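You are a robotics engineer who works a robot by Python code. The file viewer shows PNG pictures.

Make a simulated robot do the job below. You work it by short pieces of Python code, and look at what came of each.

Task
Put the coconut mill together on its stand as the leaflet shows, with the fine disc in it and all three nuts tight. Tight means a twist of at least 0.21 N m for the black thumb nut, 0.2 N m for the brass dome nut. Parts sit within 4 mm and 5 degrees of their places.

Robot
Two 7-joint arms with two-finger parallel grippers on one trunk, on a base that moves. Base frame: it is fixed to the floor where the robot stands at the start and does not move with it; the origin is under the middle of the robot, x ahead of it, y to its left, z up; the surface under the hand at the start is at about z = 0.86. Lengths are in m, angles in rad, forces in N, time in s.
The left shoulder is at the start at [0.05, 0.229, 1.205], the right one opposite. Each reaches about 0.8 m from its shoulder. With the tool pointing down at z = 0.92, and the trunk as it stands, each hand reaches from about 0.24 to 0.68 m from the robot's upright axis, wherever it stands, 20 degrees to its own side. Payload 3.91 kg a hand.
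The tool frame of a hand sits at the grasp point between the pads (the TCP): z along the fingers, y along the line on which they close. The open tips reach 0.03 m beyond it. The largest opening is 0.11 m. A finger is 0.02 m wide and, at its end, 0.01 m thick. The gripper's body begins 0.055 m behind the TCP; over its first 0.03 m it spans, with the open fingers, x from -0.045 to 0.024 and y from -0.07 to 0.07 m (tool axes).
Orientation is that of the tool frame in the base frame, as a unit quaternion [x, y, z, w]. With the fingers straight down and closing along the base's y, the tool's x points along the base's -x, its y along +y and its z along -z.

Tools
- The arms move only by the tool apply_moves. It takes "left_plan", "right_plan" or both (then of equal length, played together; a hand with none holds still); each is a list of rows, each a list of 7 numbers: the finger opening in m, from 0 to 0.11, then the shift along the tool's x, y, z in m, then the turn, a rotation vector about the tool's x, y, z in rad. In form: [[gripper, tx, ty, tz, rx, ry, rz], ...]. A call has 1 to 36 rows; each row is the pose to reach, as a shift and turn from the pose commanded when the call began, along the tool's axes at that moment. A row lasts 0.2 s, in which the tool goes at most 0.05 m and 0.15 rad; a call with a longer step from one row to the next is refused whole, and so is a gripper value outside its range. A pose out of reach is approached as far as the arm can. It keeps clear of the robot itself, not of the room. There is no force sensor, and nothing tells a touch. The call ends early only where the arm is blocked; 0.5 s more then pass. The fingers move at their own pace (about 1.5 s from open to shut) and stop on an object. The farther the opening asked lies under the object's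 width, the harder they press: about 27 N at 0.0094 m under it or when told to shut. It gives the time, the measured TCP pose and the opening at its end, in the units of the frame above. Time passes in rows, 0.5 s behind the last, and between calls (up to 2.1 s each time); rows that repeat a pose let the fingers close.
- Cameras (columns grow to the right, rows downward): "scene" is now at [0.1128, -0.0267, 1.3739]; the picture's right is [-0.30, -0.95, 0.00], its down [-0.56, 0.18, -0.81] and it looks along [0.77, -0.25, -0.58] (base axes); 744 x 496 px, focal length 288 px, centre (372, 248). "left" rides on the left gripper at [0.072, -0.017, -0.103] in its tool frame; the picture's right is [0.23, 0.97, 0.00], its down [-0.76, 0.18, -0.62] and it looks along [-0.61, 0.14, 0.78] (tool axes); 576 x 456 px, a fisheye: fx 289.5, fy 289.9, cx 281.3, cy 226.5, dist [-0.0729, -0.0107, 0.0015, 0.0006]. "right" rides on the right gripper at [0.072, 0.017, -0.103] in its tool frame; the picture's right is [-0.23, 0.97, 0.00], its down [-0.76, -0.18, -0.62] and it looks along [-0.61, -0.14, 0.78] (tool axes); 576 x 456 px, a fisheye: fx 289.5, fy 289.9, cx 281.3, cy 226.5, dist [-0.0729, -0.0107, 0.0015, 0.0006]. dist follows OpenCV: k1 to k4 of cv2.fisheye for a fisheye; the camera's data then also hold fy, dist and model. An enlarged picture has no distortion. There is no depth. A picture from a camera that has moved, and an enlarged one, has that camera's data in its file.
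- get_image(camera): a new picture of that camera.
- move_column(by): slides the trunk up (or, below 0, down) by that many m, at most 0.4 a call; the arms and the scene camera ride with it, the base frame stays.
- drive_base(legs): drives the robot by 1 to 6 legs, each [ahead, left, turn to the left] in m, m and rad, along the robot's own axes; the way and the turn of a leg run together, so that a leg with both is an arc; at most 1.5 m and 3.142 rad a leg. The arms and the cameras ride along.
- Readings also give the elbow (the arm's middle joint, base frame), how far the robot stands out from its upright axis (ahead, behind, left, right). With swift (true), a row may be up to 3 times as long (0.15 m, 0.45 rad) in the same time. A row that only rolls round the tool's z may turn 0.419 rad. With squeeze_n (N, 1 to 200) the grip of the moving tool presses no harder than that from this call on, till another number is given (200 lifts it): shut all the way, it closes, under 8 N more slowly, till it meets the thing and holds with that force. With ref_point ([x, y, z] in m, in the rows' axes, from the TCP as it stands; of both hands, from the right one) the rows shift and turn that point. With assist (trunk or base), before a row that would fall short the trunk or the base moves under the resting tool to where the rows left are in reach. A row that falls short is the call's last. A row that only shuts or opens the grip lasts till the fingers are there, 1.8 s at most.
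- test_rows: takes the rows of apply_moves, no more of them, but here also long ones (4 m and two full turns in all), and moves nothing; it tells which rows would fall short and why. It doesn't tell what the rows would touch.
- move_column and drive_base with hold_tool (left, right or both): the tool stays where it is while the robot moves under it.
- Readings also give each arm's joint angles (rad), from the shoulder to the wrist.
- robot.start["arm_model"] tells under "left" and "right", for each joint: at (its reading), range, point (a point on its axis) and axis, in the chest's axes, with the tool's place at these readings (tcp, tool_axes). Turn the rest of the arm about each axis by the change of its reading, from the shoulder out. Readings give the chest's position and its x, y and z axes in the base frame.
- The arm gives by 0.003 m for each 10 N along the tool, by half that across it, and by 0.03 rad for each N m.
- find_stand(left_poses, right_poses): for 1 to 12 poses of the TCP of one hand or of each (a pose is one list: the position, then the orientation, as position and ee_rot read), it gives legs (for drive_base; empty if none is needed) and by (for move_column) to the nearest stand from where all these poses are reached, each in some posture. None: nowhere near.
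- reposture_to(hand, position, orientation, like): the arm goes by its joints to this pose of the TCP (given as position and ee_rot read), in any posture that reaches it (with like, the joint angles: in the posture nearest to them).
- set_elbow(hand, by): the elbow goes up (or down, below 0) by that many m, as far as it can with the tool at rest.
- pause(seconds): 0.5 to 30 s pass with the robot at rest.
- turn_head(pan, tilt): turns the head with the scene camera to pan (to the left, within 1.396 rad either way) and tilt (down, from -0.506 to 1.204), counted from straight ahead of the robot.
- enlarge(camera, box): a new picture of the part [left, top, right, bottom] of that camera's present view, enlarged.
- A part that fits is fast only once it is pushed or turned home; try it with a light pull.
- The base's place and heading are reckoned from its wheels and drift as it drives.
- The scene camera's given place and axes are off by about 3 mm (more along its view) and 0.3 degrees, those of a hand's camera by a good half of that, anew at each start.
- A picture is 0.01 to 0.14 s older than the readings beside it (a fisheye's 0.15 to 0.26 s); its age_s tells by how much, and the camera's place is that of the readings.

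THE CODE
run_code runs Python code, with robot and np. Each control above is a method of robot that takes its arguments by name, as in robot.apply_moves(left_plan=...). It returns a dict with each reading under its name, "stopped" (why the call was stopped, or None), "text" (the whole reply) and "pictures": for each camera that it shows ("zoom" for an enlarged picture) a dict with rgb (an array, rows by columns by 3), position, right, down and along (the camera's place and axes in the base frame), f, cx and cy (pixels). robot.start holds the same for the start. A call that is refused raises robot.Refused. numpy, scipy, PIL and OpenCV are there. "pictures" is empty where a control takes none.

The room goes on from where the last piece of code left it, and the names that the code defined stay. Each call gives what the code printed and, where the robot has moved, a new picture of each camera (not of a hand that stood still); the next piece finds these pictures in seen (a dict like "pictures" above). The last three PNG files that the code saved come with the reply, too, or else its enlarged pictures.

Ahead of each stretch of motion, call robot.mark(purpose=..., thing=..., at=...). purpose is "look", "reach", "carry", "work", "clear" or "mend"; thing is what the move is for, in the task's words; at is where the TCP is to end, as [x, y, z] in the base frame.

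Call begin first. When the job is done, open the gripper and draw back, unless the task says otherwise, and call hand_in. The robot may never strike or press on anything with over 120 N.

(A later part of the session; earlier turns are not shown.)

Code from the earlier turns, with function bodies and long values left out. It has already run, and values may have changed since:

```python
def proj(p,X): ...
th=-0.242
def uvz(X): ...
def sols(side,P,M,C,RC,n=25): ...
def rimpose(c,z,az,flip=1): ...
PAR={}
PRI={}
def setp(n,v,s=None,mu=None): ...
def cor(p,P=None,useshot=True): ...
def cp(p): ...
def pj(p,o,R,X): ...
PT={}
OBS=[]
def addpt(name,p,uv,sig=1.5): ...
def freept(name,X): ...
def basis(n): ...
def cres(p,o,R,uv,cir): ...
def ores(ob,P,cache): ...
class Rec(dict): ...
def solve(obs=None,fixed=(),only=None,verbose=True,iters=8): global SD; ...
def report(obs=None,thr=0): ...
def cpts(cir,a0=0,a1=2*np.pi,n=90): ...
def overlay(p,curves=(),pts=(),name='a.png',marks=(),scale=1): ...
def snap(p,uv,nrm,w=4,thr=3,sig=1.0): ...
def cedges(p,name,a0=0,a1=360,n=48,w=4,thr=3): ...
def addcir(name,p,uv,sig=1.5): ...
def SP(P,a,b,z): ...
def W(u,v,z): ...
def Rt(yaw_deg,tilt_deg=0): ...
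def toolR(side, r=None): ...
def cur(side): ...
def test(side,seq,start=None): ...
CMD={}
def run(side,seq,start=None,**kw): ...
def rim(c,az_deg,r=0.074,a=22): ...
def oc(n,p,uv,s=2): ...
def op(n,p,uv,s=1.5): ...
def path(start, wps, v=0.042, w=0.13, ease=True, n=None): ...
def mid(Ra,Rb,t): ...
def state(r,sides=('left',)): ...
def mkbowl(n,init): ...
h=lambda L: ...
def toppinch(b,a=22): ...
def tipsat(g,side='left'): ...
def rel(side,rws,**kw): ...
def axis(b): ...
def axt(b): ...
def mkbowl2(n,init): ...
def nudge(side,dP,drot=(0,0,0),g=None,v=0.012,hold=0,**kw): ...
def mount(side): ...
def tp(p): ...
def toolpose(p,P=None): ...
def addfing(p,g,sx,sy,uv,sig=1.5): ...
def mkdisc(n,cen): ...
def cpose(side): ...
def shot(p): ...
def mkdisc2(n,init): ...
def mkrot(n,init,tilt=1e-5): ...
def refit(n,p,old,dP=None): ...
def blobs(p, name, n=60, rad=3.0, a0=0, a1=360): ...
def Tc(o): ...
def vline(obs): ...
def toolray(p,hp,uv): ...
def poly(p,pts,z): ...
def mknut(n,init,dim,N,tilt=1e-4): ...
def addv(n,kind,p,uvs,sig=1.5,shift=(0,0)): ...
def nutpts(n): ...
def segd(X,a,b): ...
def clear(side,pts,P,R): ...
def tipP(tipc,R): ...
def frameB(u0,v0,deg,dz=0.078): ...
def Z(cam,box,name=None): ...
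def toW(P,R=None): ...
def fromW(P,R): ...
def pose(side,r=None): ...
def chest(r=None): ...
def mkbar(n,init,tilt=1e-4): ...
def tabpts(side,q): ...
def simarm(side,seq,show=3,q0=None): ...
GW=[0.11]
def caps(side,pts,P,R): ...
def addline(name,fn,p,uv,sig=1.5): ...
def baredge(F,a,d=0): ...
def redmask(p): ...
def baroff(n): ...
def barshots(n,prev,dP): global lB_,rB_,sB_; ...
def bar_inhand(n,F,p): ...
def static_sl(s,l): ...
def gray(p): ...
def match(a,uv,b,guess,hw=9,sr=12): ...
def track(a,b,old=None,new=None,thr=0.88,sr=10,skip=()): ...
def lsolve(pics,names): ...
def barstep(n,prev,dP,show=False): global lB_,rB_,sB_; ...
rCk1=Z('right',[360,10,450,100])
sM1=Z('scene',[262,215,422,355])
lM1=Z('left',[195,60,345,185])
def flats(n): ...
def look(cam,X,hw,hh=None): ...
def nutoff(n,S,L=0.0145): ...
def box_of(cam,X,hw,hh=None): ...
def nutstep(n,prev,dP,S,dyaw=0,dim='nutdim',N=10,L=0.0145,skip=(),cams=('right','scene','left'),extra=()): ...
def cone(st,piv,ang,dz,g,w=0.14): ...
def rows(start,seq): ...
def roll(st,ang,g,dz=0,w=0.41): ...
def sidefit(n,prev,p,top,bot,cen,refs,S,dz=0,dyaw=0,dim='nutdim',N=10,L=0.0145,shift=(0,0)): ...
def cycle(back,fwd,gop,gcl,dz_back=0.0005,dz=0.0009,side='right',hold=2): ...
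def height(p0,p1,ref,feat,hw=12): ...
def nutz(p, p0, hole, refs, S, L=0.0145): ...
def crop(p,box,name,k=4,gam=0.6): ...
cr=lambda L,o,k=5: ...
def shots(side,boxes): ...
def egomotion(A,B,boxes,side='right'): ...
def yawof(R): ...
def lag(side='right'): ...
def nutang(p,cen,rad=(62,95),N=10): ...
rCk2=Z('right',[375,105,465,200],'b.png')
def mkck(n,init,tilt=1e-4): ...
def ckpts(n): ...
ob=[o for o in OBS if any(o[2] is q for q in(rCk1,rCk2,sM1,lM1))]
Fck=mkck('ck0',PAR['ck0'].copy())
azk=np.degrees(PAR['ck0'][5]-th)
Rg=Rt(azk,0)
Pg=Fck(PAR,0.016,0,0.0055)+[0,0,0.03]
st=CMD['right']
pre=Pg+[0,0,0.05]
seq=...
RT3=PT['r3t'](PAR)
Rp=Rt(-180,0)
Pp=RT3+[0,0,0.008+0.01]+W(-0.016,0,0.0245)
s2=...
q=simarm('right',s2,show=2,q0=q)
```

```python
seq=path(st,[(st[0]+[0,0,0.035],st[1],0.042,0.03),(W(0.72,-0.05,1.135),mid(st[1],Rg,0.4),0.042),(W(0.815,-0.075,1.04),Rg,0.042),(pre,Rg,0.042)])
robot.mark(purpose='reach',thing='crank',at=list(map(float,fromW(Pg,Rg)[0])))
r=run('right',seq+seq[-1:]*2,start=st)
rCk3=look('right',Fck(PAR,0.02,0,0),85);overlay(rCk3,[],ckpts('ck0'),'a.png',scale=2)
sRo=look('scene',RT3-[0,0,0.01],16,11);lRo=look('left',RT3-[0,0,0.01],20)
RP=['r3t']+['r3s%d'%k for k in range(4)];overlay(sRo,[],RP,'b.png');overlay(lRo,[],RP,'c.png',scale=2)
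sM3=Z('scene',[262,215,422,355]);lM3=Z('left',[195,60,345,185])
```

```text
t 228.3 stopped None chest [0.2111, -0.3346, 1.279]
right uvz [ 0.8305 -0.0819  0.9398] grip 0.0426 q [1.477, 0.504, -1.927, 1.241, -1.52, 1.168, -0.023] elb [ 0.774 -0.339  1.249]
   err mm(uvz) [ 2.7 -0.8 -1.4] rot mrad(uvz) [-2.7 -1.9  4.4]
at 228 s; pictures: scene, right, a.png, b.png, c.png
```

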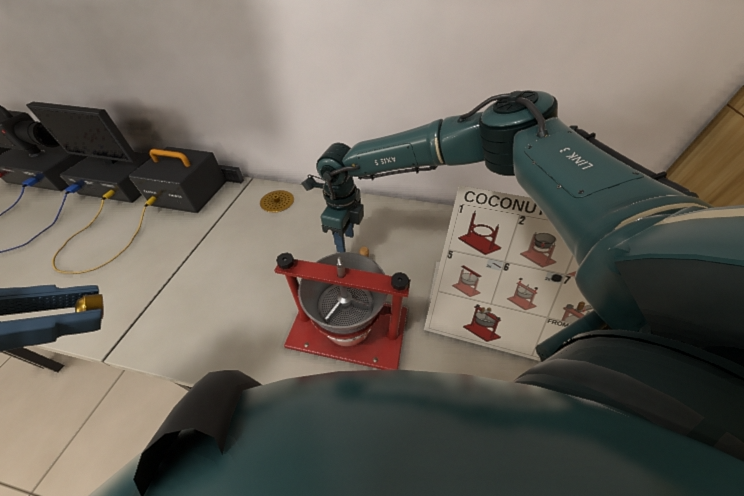

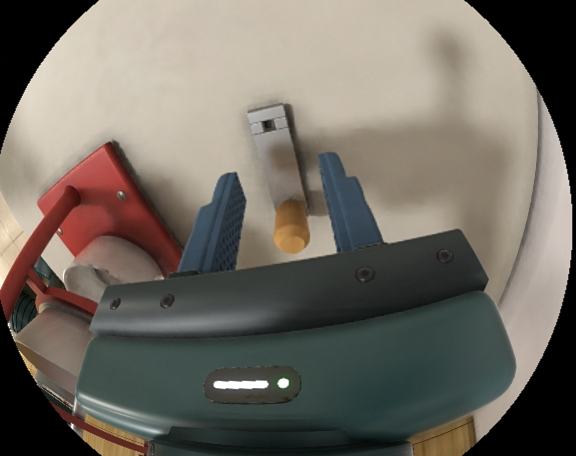

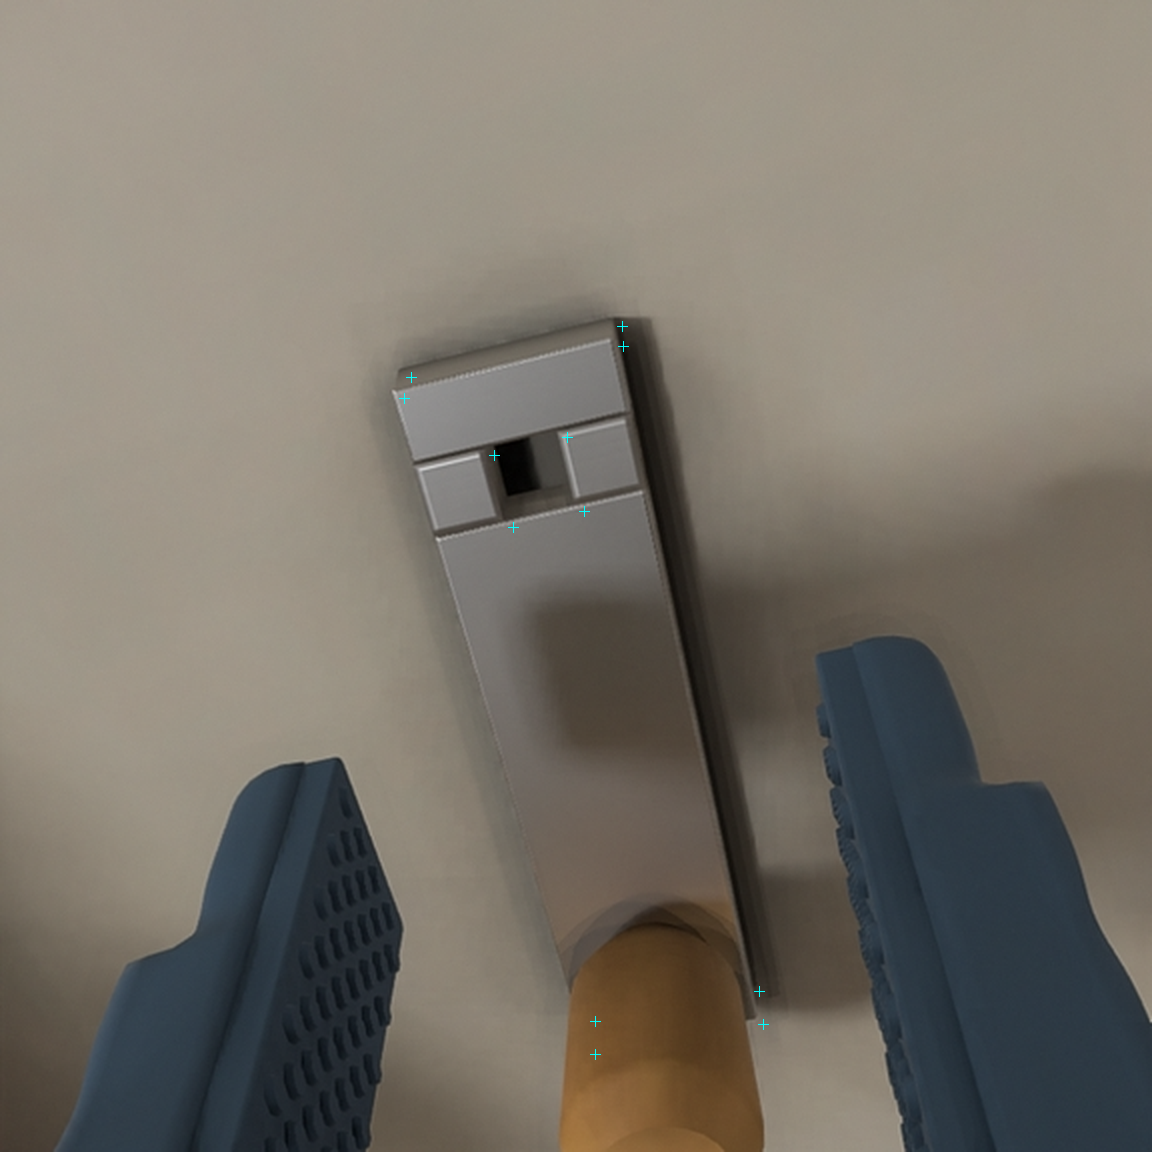

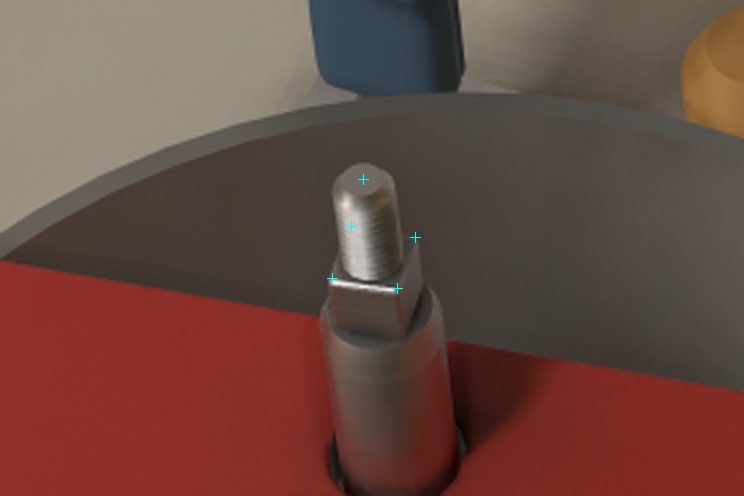

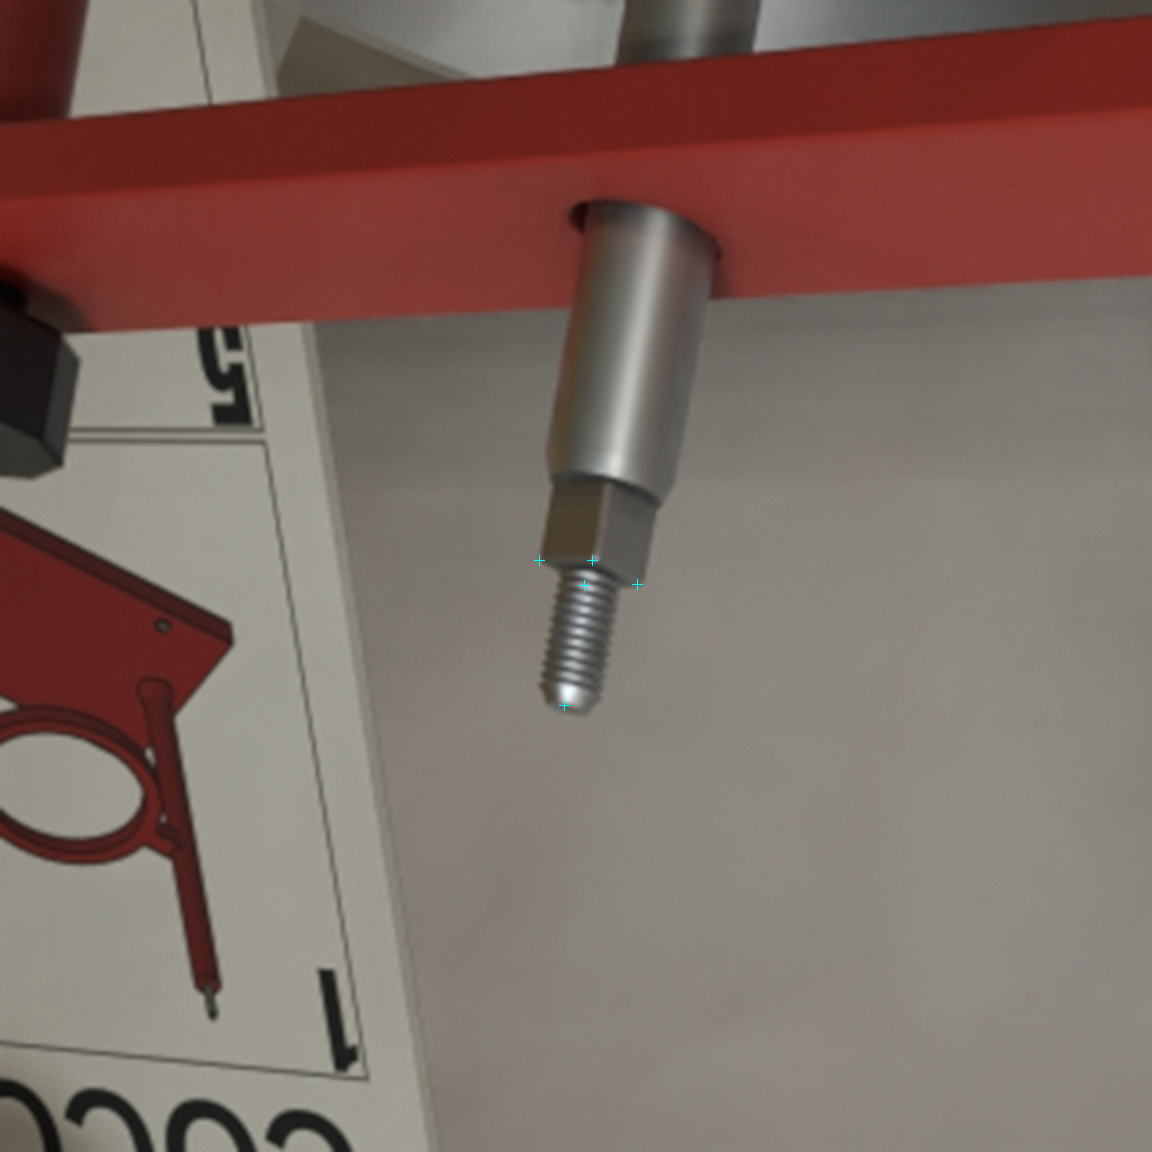

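```python
for k,uv in dict(sr=(393,391),sl=(612,338),el=(755,1018),srb=(400,370),slb=(613,318),hsr=(484,449),hsl=(557,431),hel=(575,505),her=(503,521)).items(): addpt('ck0'+k,rCk3,h(uv))
ob=[o for o in OBS if any(o[2] is q for q in(rCk1,rCk2,rCk3,sM1,lM1))]
solve(ob,only=lambda n:n in('ck0','ckdim',shot(rCk1),shot(rCk2),shot(rCk3),shot(sM1),shot(lM1)));report(ob,1.5)
Pt,Rt_=toolpose(rCk3);print('hole in tool',Rt_.T@(PT['ck0c'](PAR)-Pt),uvz(Pt),uvz(PAR['ck0'][:3]))
azk=np.degrees(PAR['ck0'][5]-th);print(azk)
Rg=Rt(azk,0);Pg=Fck(PAR,0.016,0,0.0052)+[0,0,0.03]+W(-0.001,0.0005,0.001);print(uvz(Pg))
st=CMD['right'];seq=path(st,[(Pg+[0,0,0.02],Rg,0.042,0.018),(Pg,Rg,0.042,0.01)])
r=run('right',seq+seq[-1:]*2,start=st)
rCk4=look('right',Fck(PAR,0.02,0,0),95);overlay(rCk4,[],ckpts('ck0'),'a.png',scale=2)
```

```text
cost 8.6
ckdim [0.0118 0.0118 0.0781 0.0078 0.004  0.0663 0.042  0.009 ] +- [ 0.1  0.2  0.4  0.6  0.1  0.4  0.7 10. ]
ck0 [ 0.7897 -0.2618  0.8669  0.     -0.     -1.9385] +- [0.7 0.6 1.1 0.1 0.1 3.3]
hole in tool [ 0.017  -0.0036  0.0738] [ 0.8308 -0.082   0.9408] [ 0.8295 -0.0649  0.8669]
-97.20485596287477
[ 0.8265 -0.0803  0.8927]
t 230.0 stopped None chest [0.2111, -0.3346, 1.279]
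right uvz [ 0.8278 -0.0829  0.8916] grip 0.0426 q [1.382, 0.459, -1.939, 1.15, -1.548, 1.093, -0.045] elb [ 0.764 -0.332  1.218]
   err mm(uvz) [ 1.4 -2.7 -1.1] rot mrad(uvz) [-4.2 -3.2  4.1]
at 230 s; pictures: scene, right, a.png
```

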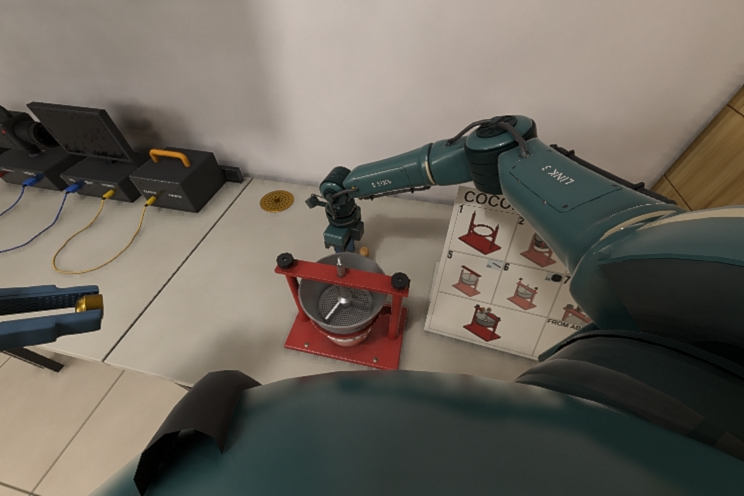

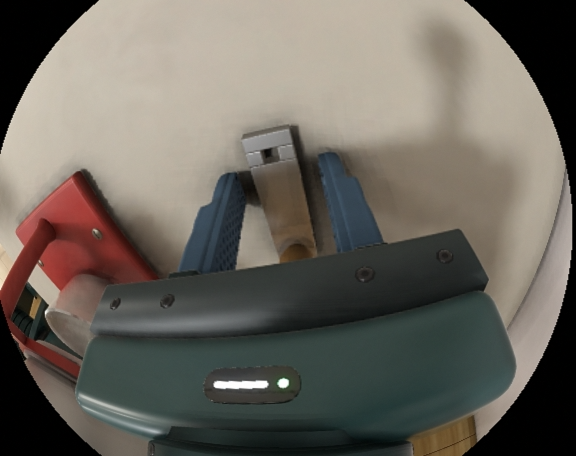

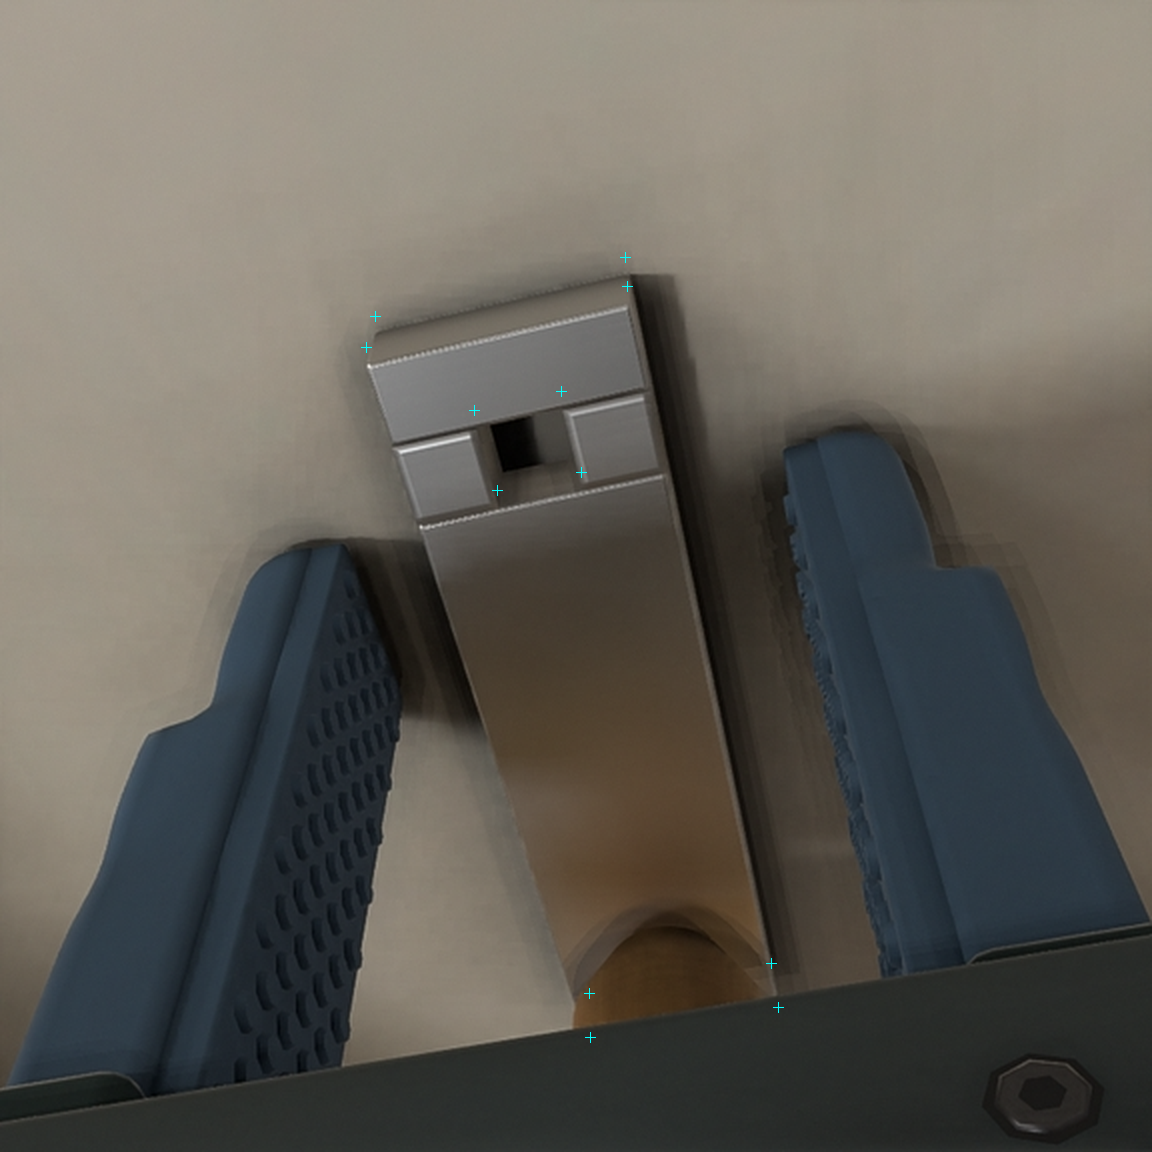

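```python
for k,uv in dict(sr=(367,366),sl=(630,305),srb=(375,333),slb=(629,274),hsr=(476,427),hsl=(564,408),hel=(586,489),her=(498,508)).items(): addpt('ck0'+k,rCk4,h(uv))
ob=[o for o in OBS if any(o[2] is q for q in(rCk1,rCk2,rCk3,rCk4))]
solve(ob,only=lambda n:n in('ck0','ckdim',shot(rCk1),shot(rCk2),shot(rCk3),shot(rCk4)));report(ob,1.5)
Pt,Rt_=toolpose(rCk4);o_=Rt_.T@(PT['ck0c'](PAR)-Pt);print('hole in tool',o_)
dz=float(np.clip(o_[2]-0.0243,0,0.002));dy=float((o_[1]-0.0003)*0.7);print(dy,dz)
rw=[[0.042,0,dy,dz,0,0,0]] if abs(dy)>0.0006 or dz>0.0006 else []
if not rw: dy=dz=0
r=rel('right',rw+[[0.016,0,dy,dz,0,0,0]]*2)
BXr=box_of('right',Fck(PAR,0.02,0,0),95);rCk5=Z('right',BXr);overlay(rCk5,[],ckpts('ck0'),'a.png',scale=2)
```

```text
cost 6.5
ckdim [0.0118 0.0118 0.0778 0.0077 0.0041 0.0661 0.0419 0.009 ] +- [ 0.1  0.2  0.5  0.4  0.1  0.5  0.7 10. ]
ck0 [ 0.7896 -0.2618  0.8683  0.     -0.     -1.9385] +- [0.6 0.6 1.3 0.1 0.1 3.2]
hole in tool [ 0.0173 -0.0007  0.0238]
-0.0006800213746635214 0.0
t 231.1 stopped None chest [0.2111, -0.3347, 1.279]
right uvz [ 0.8271 -0.082   0.8911] grip 0.0233 q [1.382, 0.459, -1.939, 1.152, -1.55, 1.093, -0.037] elb [ 0.763 -0.329  1.221]
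   err mm(uvz) [ 1.3 -1.8 -1.7] rot mrad(uvz) [-2.4 -2.1 -1.2]
at 231 s; pictures: scene, right, a.png
```

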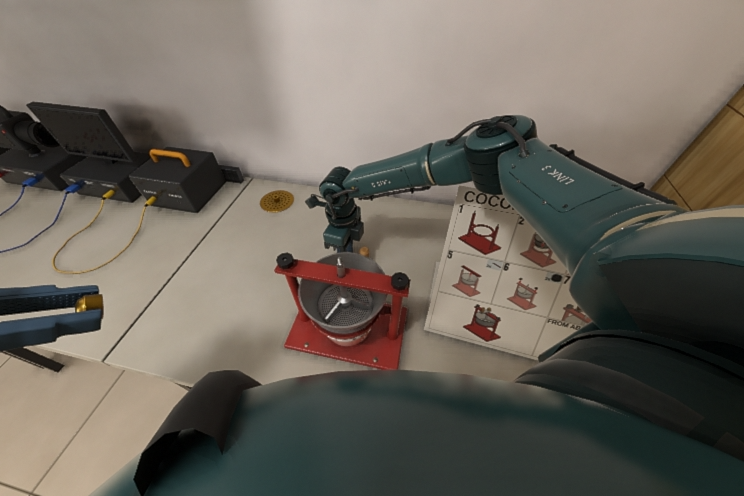

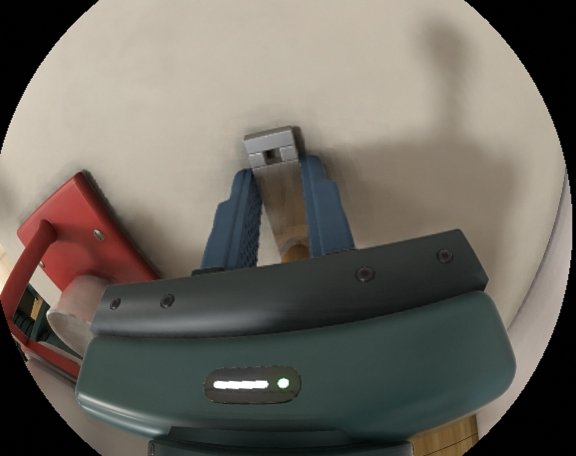

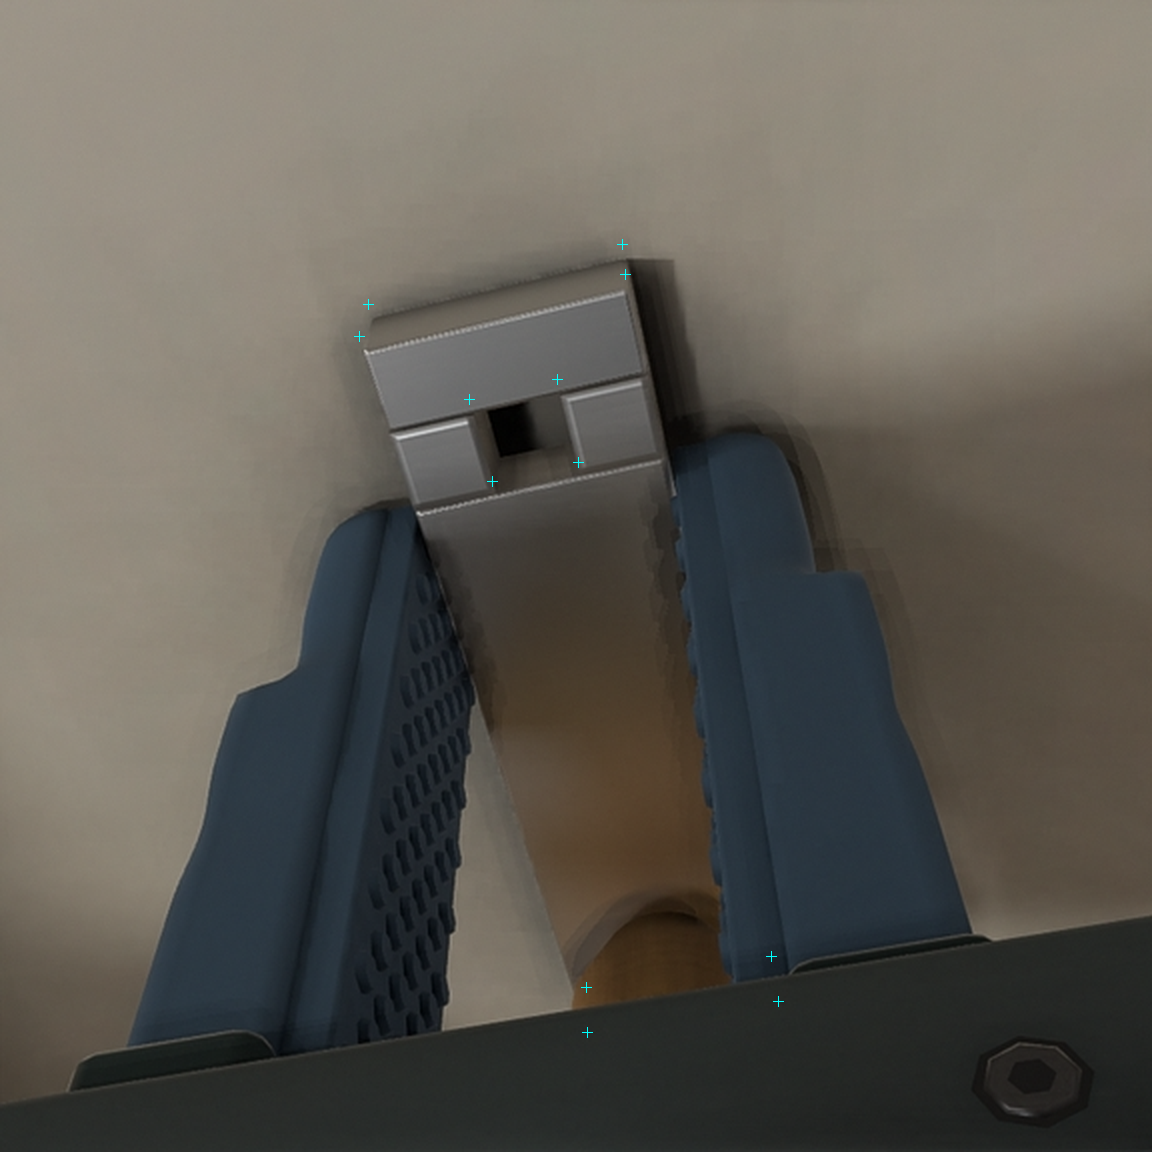

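```python
mkck('ck1',PAR['ck0'].copy(),0.005);PRI['ck1'][1][2]=0.001
for k,uv in dict(sr=(364,352),sl=(627,291),srb=(373,319),slb=(627,260),hsr=(473,413),hsl=(561,393),hel=(583,474),her=(495,494)).items(): addpt('ck1'+k,rCk5,h(uv))
lsolve((rCk5,),['ck1']);report([o for o in OBS if o[2] is rCk5],1.5)
Pt,Rt_=toolpose(rCk5);CH=Rt_.T@(PT['ck1c'](PAR)-Pt);dk=Rt_.T@(PT['ck1k'](PAR)-PT['ck1c'](PAR));print('hole in tool',CH,'knob dir',np.degrees(np.arctan2(dk[1],-dk[0])));CH[1]=0
st=CMD['right'];Rp=Rt(-179.8,0);Pp=RT3+[0,0,0.0078+0.012]-Rp@CH
seq=path(st,[(st[0]+[0,0,0.06],Rg,0.016,0.03),(W(0.80,-0.09,1.09),mid(Rg,Rp,0.3),0.016),(W(0.70,-0.12,1.165),mid(Rg,Rp,0.85),0.016),(Pp,Rp,0.016,0.028)])
t=test('right',seq,start=st)
if 'every row' in t['text']:
    robot.mark(purpose='carry',thing='crank',at=list(map(float,fromW(Pp-[0,0,0.032],Rp)[0])))
    r=run('right',seq+seq[-1:]*2,start=st)
    mkck('ck2',np.r_[Pp+Rp@CH-[0,0,0.002],0,0,np.radians(-179.8)+th],0.02)
    X=RT3+W(-0.012,0,0.003)
    BX=dict(right=BXr,scene=box_of('scene',X+W(-0.015,0,0),42,28),left=box_of('left',X+W(-0.015,0,0.005),42,42))
    NP={c:Z(c,BX[c]) for c in BX}
    for c,nm in zip(BX,('a.png','b.png','c.png')): overlay(NP[c],['bar6hC'],ckpts('ck2')+RP,nm,scale=2)
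```

```text
hole in tool [0.0165 0.0002 0.0237] knob dir 0.14176906221821475
16 rows: every row is in reach
t 234.8 stopped None chest [0.212, -0.3365, 1.2821]
right uvz [ 0.6245 -0.1387  1.1377] grip 0.0233 q [1.995, 0.623, -1.866, 2.136, -1.299, 1.36, 2.119] elb [ 0.763 -0.387  1.382]
   err mm(uvz) [-0.5 -1.4  0.1] rot mrad(uvz) [-0.9  2.1 -0.9]
at 235 s; pictures: scene, right, a.png, b.png, c.png
```

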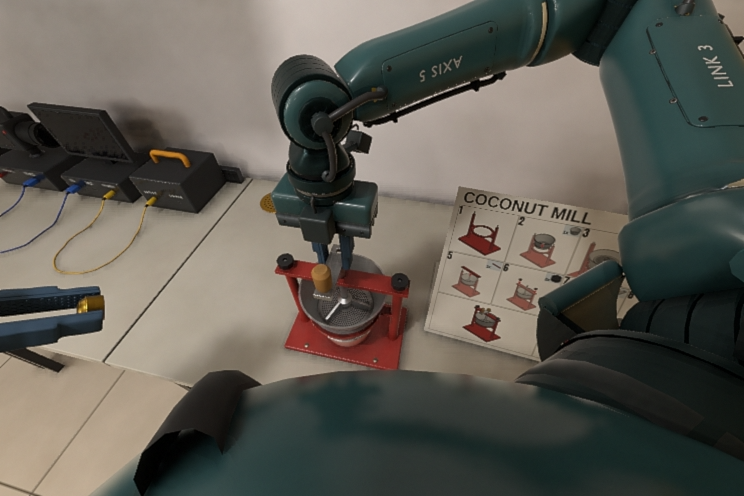

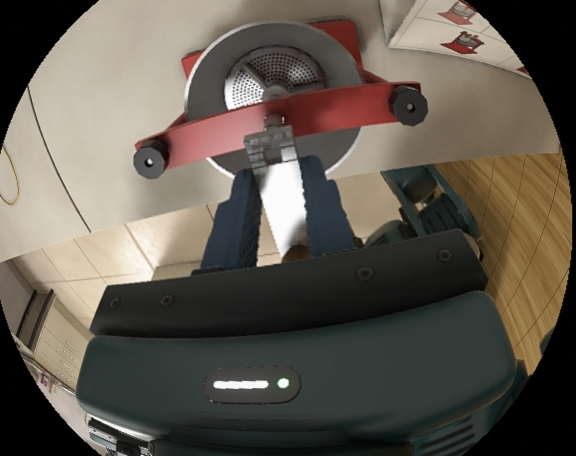

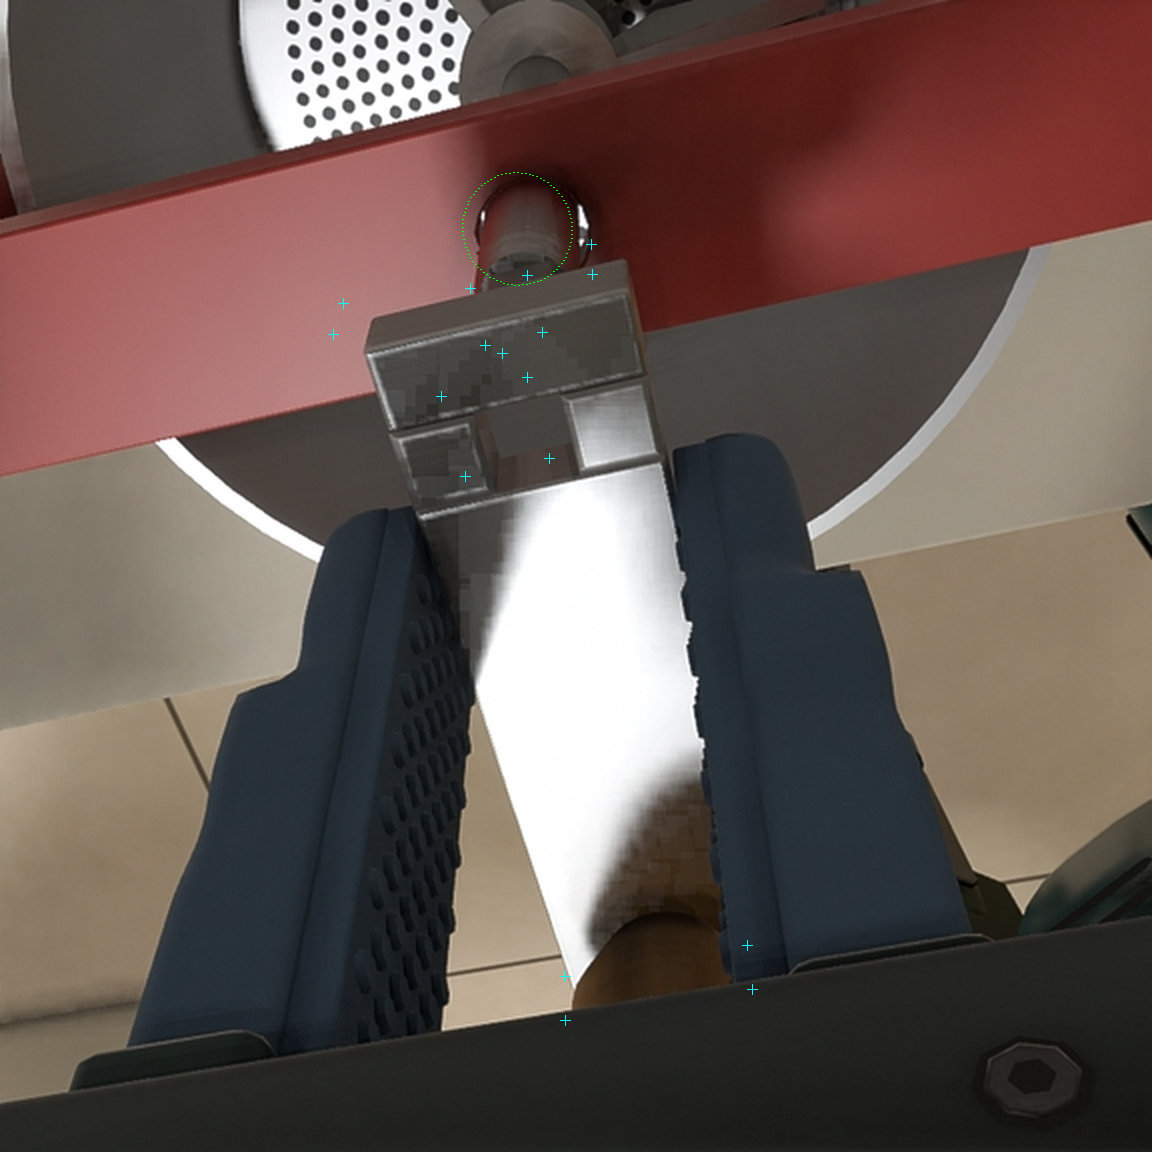

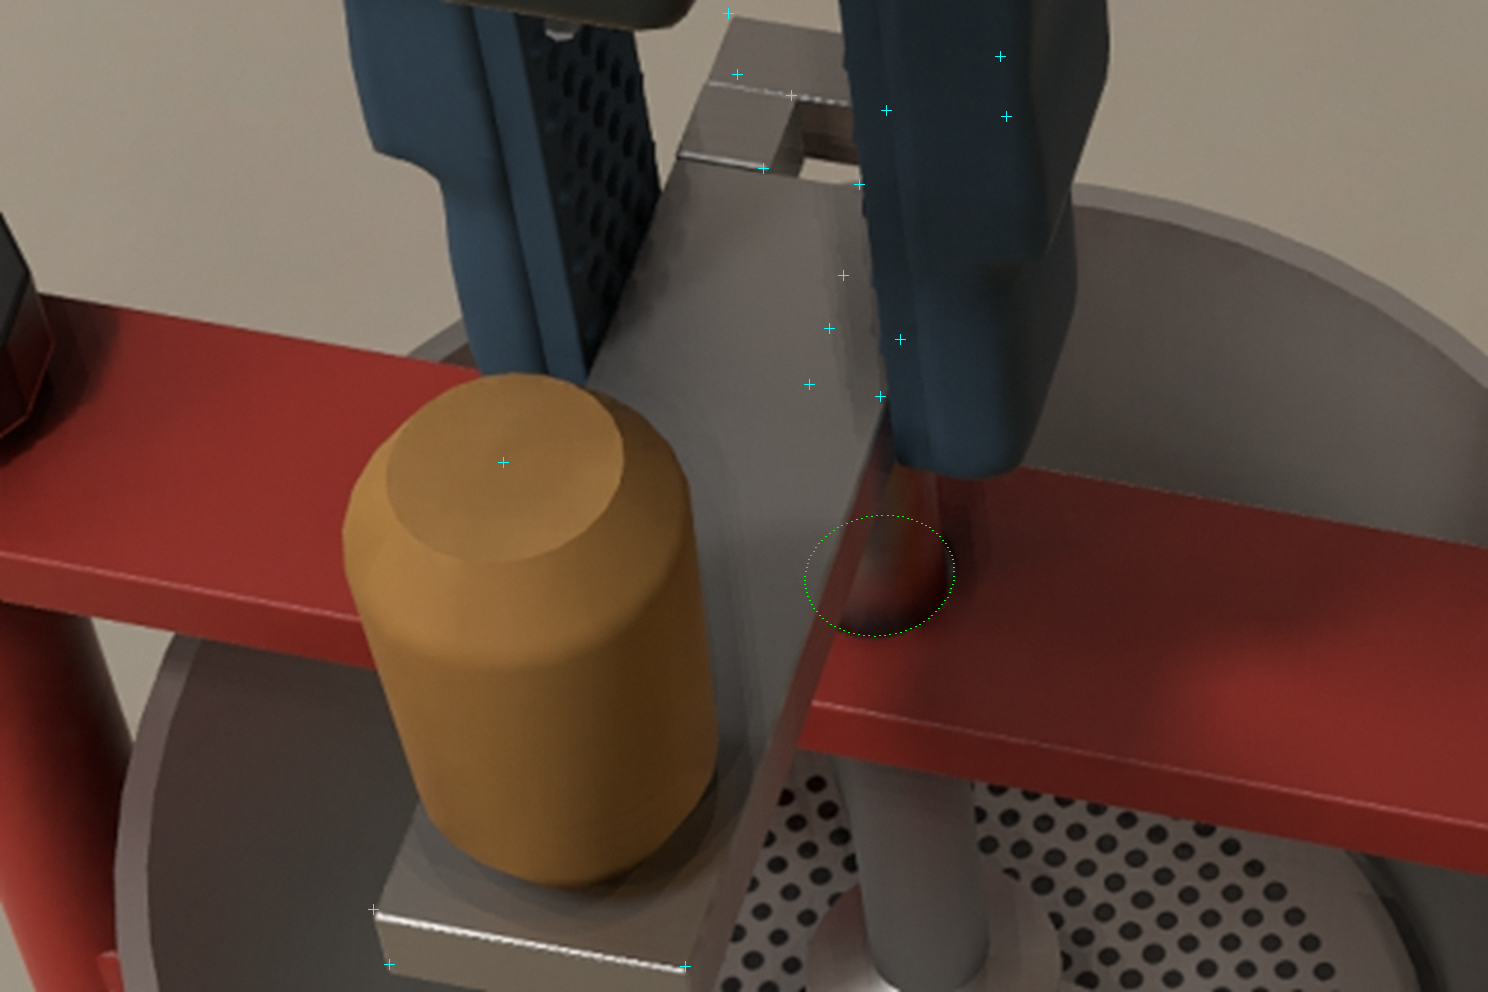

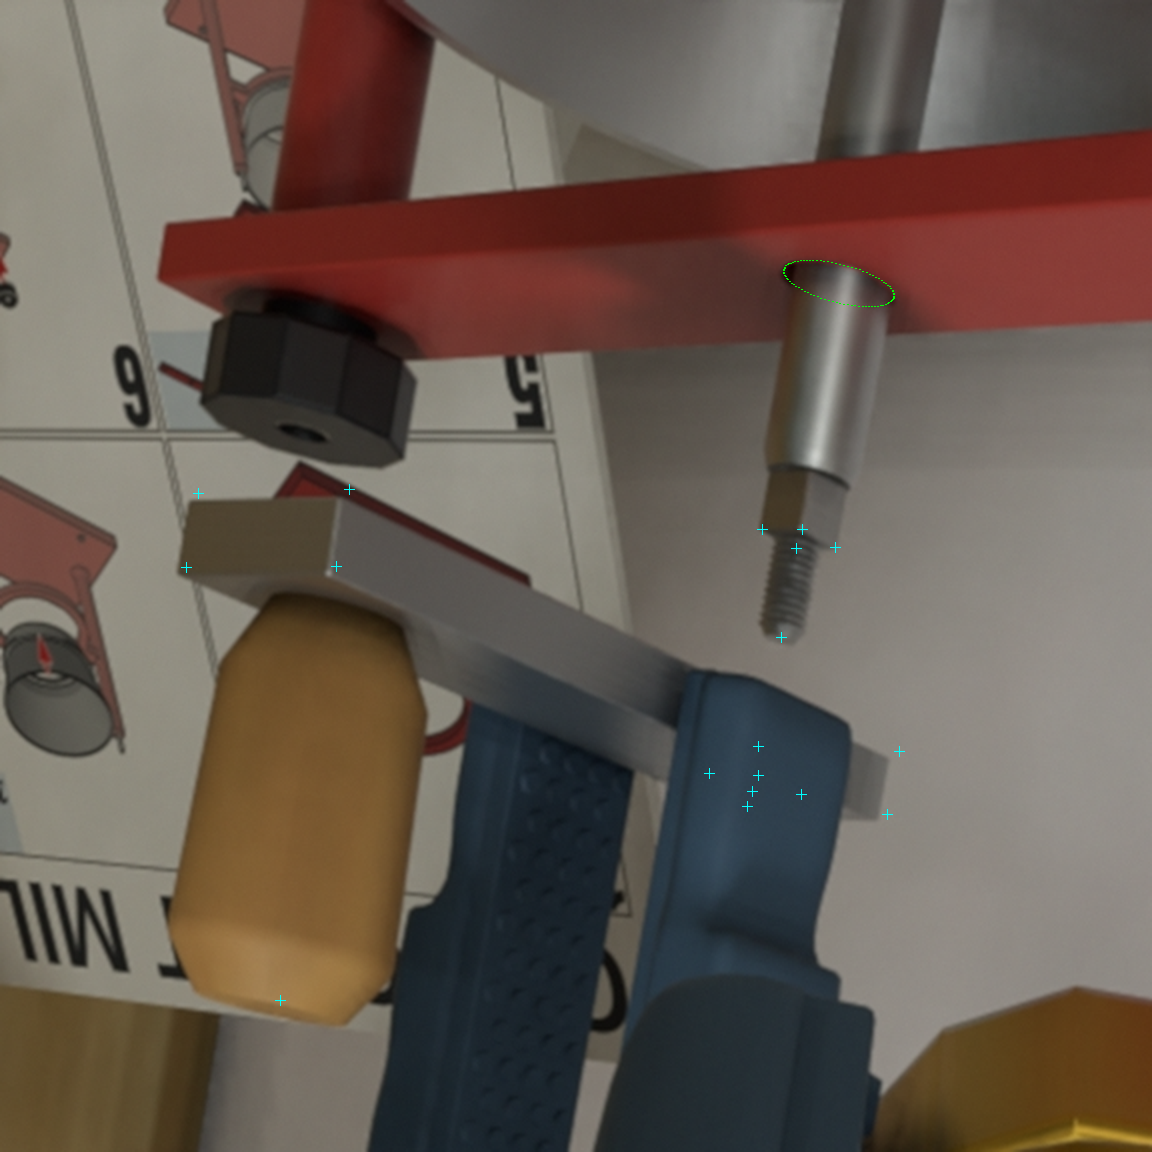

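```python
rH,sH,lH2=NP['right'],NP['scene'],NP['left']
for k,uv in dict(sr=(364,352),sl=(627,291),srb=(373,319),slb=(627,260),hsr=(473,413),hsl=(561,393),hel=(583,474),her=(495,494)).items(): addpt('ck2'+k,rH,h(uv))
addcir('bar6hC',rH,h([(476,232),(481,208),(497,188),(527,177),(560,184),(580,204),(589,232),(585,255)]))
for k,uv in dict(sr=(733,16),hsr=(797,97),her=(769,170),er=(375,913),el=(686,971),erb=(391,973),k=(505,467)).items(): addpt('ck2'+k,sH,h(uv))
addcir('bar6hC',sH,h([(840,630),(880,635),(915,624),(945,600),(953,570)]),2.5)
for k,uv in dict(el=(179,572),elb=(190,501),er=(331,573),erb=(342,496),sr=(878,819),srb=(889,757),k=(272,1006)).items(): addpt('ck2'+k,lH2,h(uv))
addpt('bar6FR',lH2,h((158,279)));addpt('bar6FRb',lH2,h((168,225)));addcir('bar6hC',lH2,h([(784,272),(800,261),(835,262),(875,277),(894,296)]),2)
mkrot('r4',PAR['r3'].copy(),0.004);PRI['r4'][1][:3]=0.001
def addsq(n,p,uvs,sig=1.5):
    A=np.array([proj(cp(p),PT[n+'s%d'%k](PAR)) for k in range(4)])
    for uv in uvs: addpt(n+'s%d'%np.argmin(np.linalg.norm(A-uv,axis=1)),p,uv,sig)
addpt('r4t',lH2,h((782,638)));addsq('r4',lH2,h([(762,529),(804,528),(838,549)]))
addpt('r4t',lRo,h((570,709)));addsq('r4',lRo,h([(541,563),(597,560),(642,587)]));addcir('bar6hC',lRo,h([(571,215),(590,201),(630,201),(680,219),(719,249)]),2)
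addpt('r4t',sRo,(363,179));addsq('r4',sRo,[(332,281),(401,290),(417,238)],2);addcir('bar6hC',sRo,[(329,455),(333,478),(465,440),(462,462)],3)
pics=(rH,sH,lH2,lRo,sRo)
lsolve(pics,['ck2','r4','ckdim','rdim']);report([o for o in OBS if any(o[2] is q for q in pics)],1.8)
def ckoff(n):
    a=axt(PAR[n]);d=PT[n+'cb'](PAR)-PT['r4t'](PAR);print(n,'hole bottom - tip mm',(uvz(d)*1000).round(2),'tilt',(uvz(a)[:2]*1000).round(0),'yaw',np.degrees(PAR[n][5]-th).round(2),'rotor yaw',np.degrees(PAR['r4'][5]-th).round(2),'sd',(SD[n]*1000).round(1));return d
d=ckoff('ck2');print(PAR['ckdim'],PAR['rdim'],uvz(PT['r4t'](PAR)),SD['r4'])
RP=['r4t']+['r4s%d'%k for k in range(4)]
for c,nm in zip(BX,('a.png','b.png','c.png')): overlay(NP[c],['bar6hC'],ckpts('ck2')+RP,nm,scale=1)
```

```text
ck2 hole bottom - tip mm [-0.88 -0.92 10.99] tilt [-2.  1.] yaw -180.07 rotor yaw -88.67 sd [0.2 0.2 0.2 3.2 4.6 2.5]
[0.0119 0.0117 0.0777 0.0077 0.0041 0.0659 0.042  0.009 ] [0.0131 0.1114 0.0468 0.1256 0.0121 0.0033] [ 0.6415 -0.1372  1.0943] [0.0002 0.0002 0.0002 0.0039 0.0039 0.025 ]
at 235 s; pictures: a.png, b.png, c.png
```

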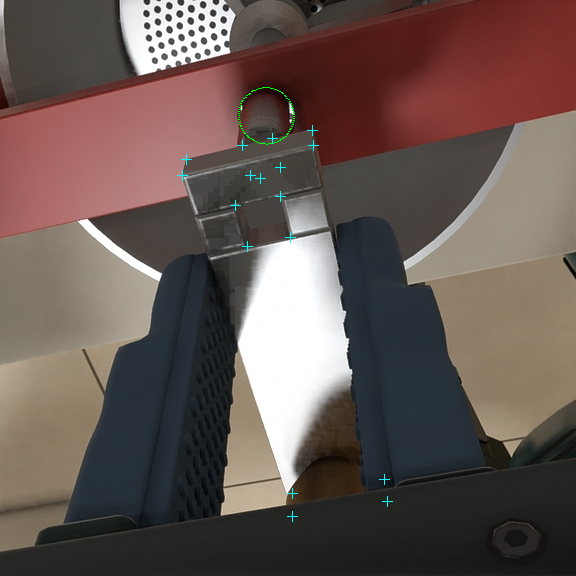

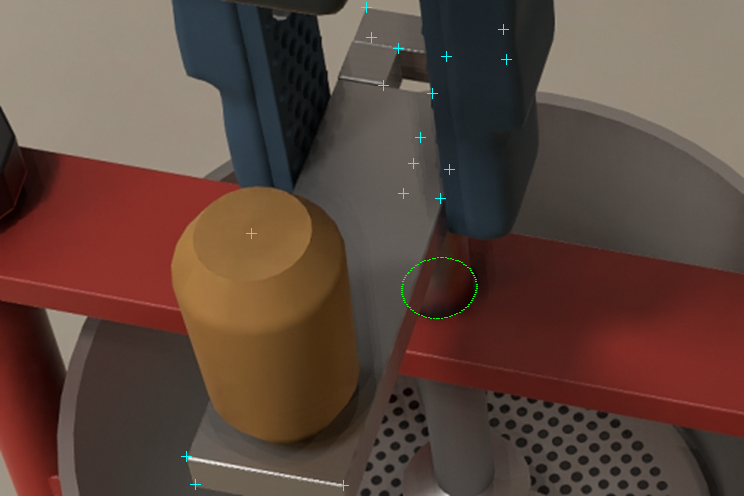

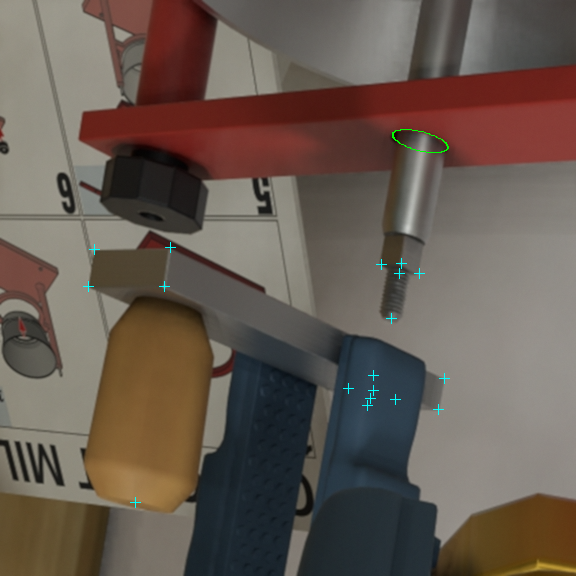

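```python
def ckstep(n,prev,dP):
    new={c:Z(c,BX[c]) for c in BX};mkck(n,PAR[prev]+np.r_[dP,0,0,0],0.02)
    # the crank rides with the hand camera: its marks stay where they were
    for o in list(OBS):
        if o[2] is NP['right'] and o[1].startswith(prev):
            m,s=match(NP['right'],o[3],new['right'],o[3],sr=6)
            if s>0.8: addpt(o[1].replace(prev,n),new['right'],m)
    print('tracked',[track(NP[c],new[c],prev,n,sr=14,skip=('r4t','r4s0','r4s1','r4s2','r4s3')) for c in('scene','left')])
    pics=tuple(new.values());lsolve(pics,[n]);report([o for o in OBS if any(o[2] is q for q in pics)],1.8);NP.update(new);d=ckoff(n)
    for c,nm in zip(BX,('a.png','b.png','c.png')): overlay(NP[c],['bar6hC'],ckpts(n)+RP,nm,scale=2 if c=='right' else 1)
    return d
st=CMD['right'];dP=W(0.0007,0.0005,-0.021)
seq=path(st,[(st[0]+W(0.0007,0.0005,-0.006),st[1],0.016,0.006),(st[0]+dP,st[1],0.016,0.005)])
r=run('right',seq+seq[-1:]*2,start=st);d=ckstep('ck3','ck2',dP)
```

```text
t 236.5 stopped None chest [0.212, -0.3365, 1.2821]
right uvz [ 0.6266 -0.1368  1.1155] grip 0.0233 q [1.951, 0.614, -1.897, 2.136, -1.356, 1.326, 2.128] elb [ 0.768 -0.385  1.372]
   err mm(uvz) [ 0.9 -0.1 -1.1] rot mrad(uvz) [-0.3  0.5 -1.1]
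tracked [3, 6]
ck3 hole bottom - tip mm [  1.7   -0.1  -11.02] tilt [-3.  0.] yaw -179.93 rotor yaw -88.67 sd [ 0.5  0.6  0.3  3.5 11.   6. ]
at 237 s; pictures: scene, right, a.png, b.png, c.png
```

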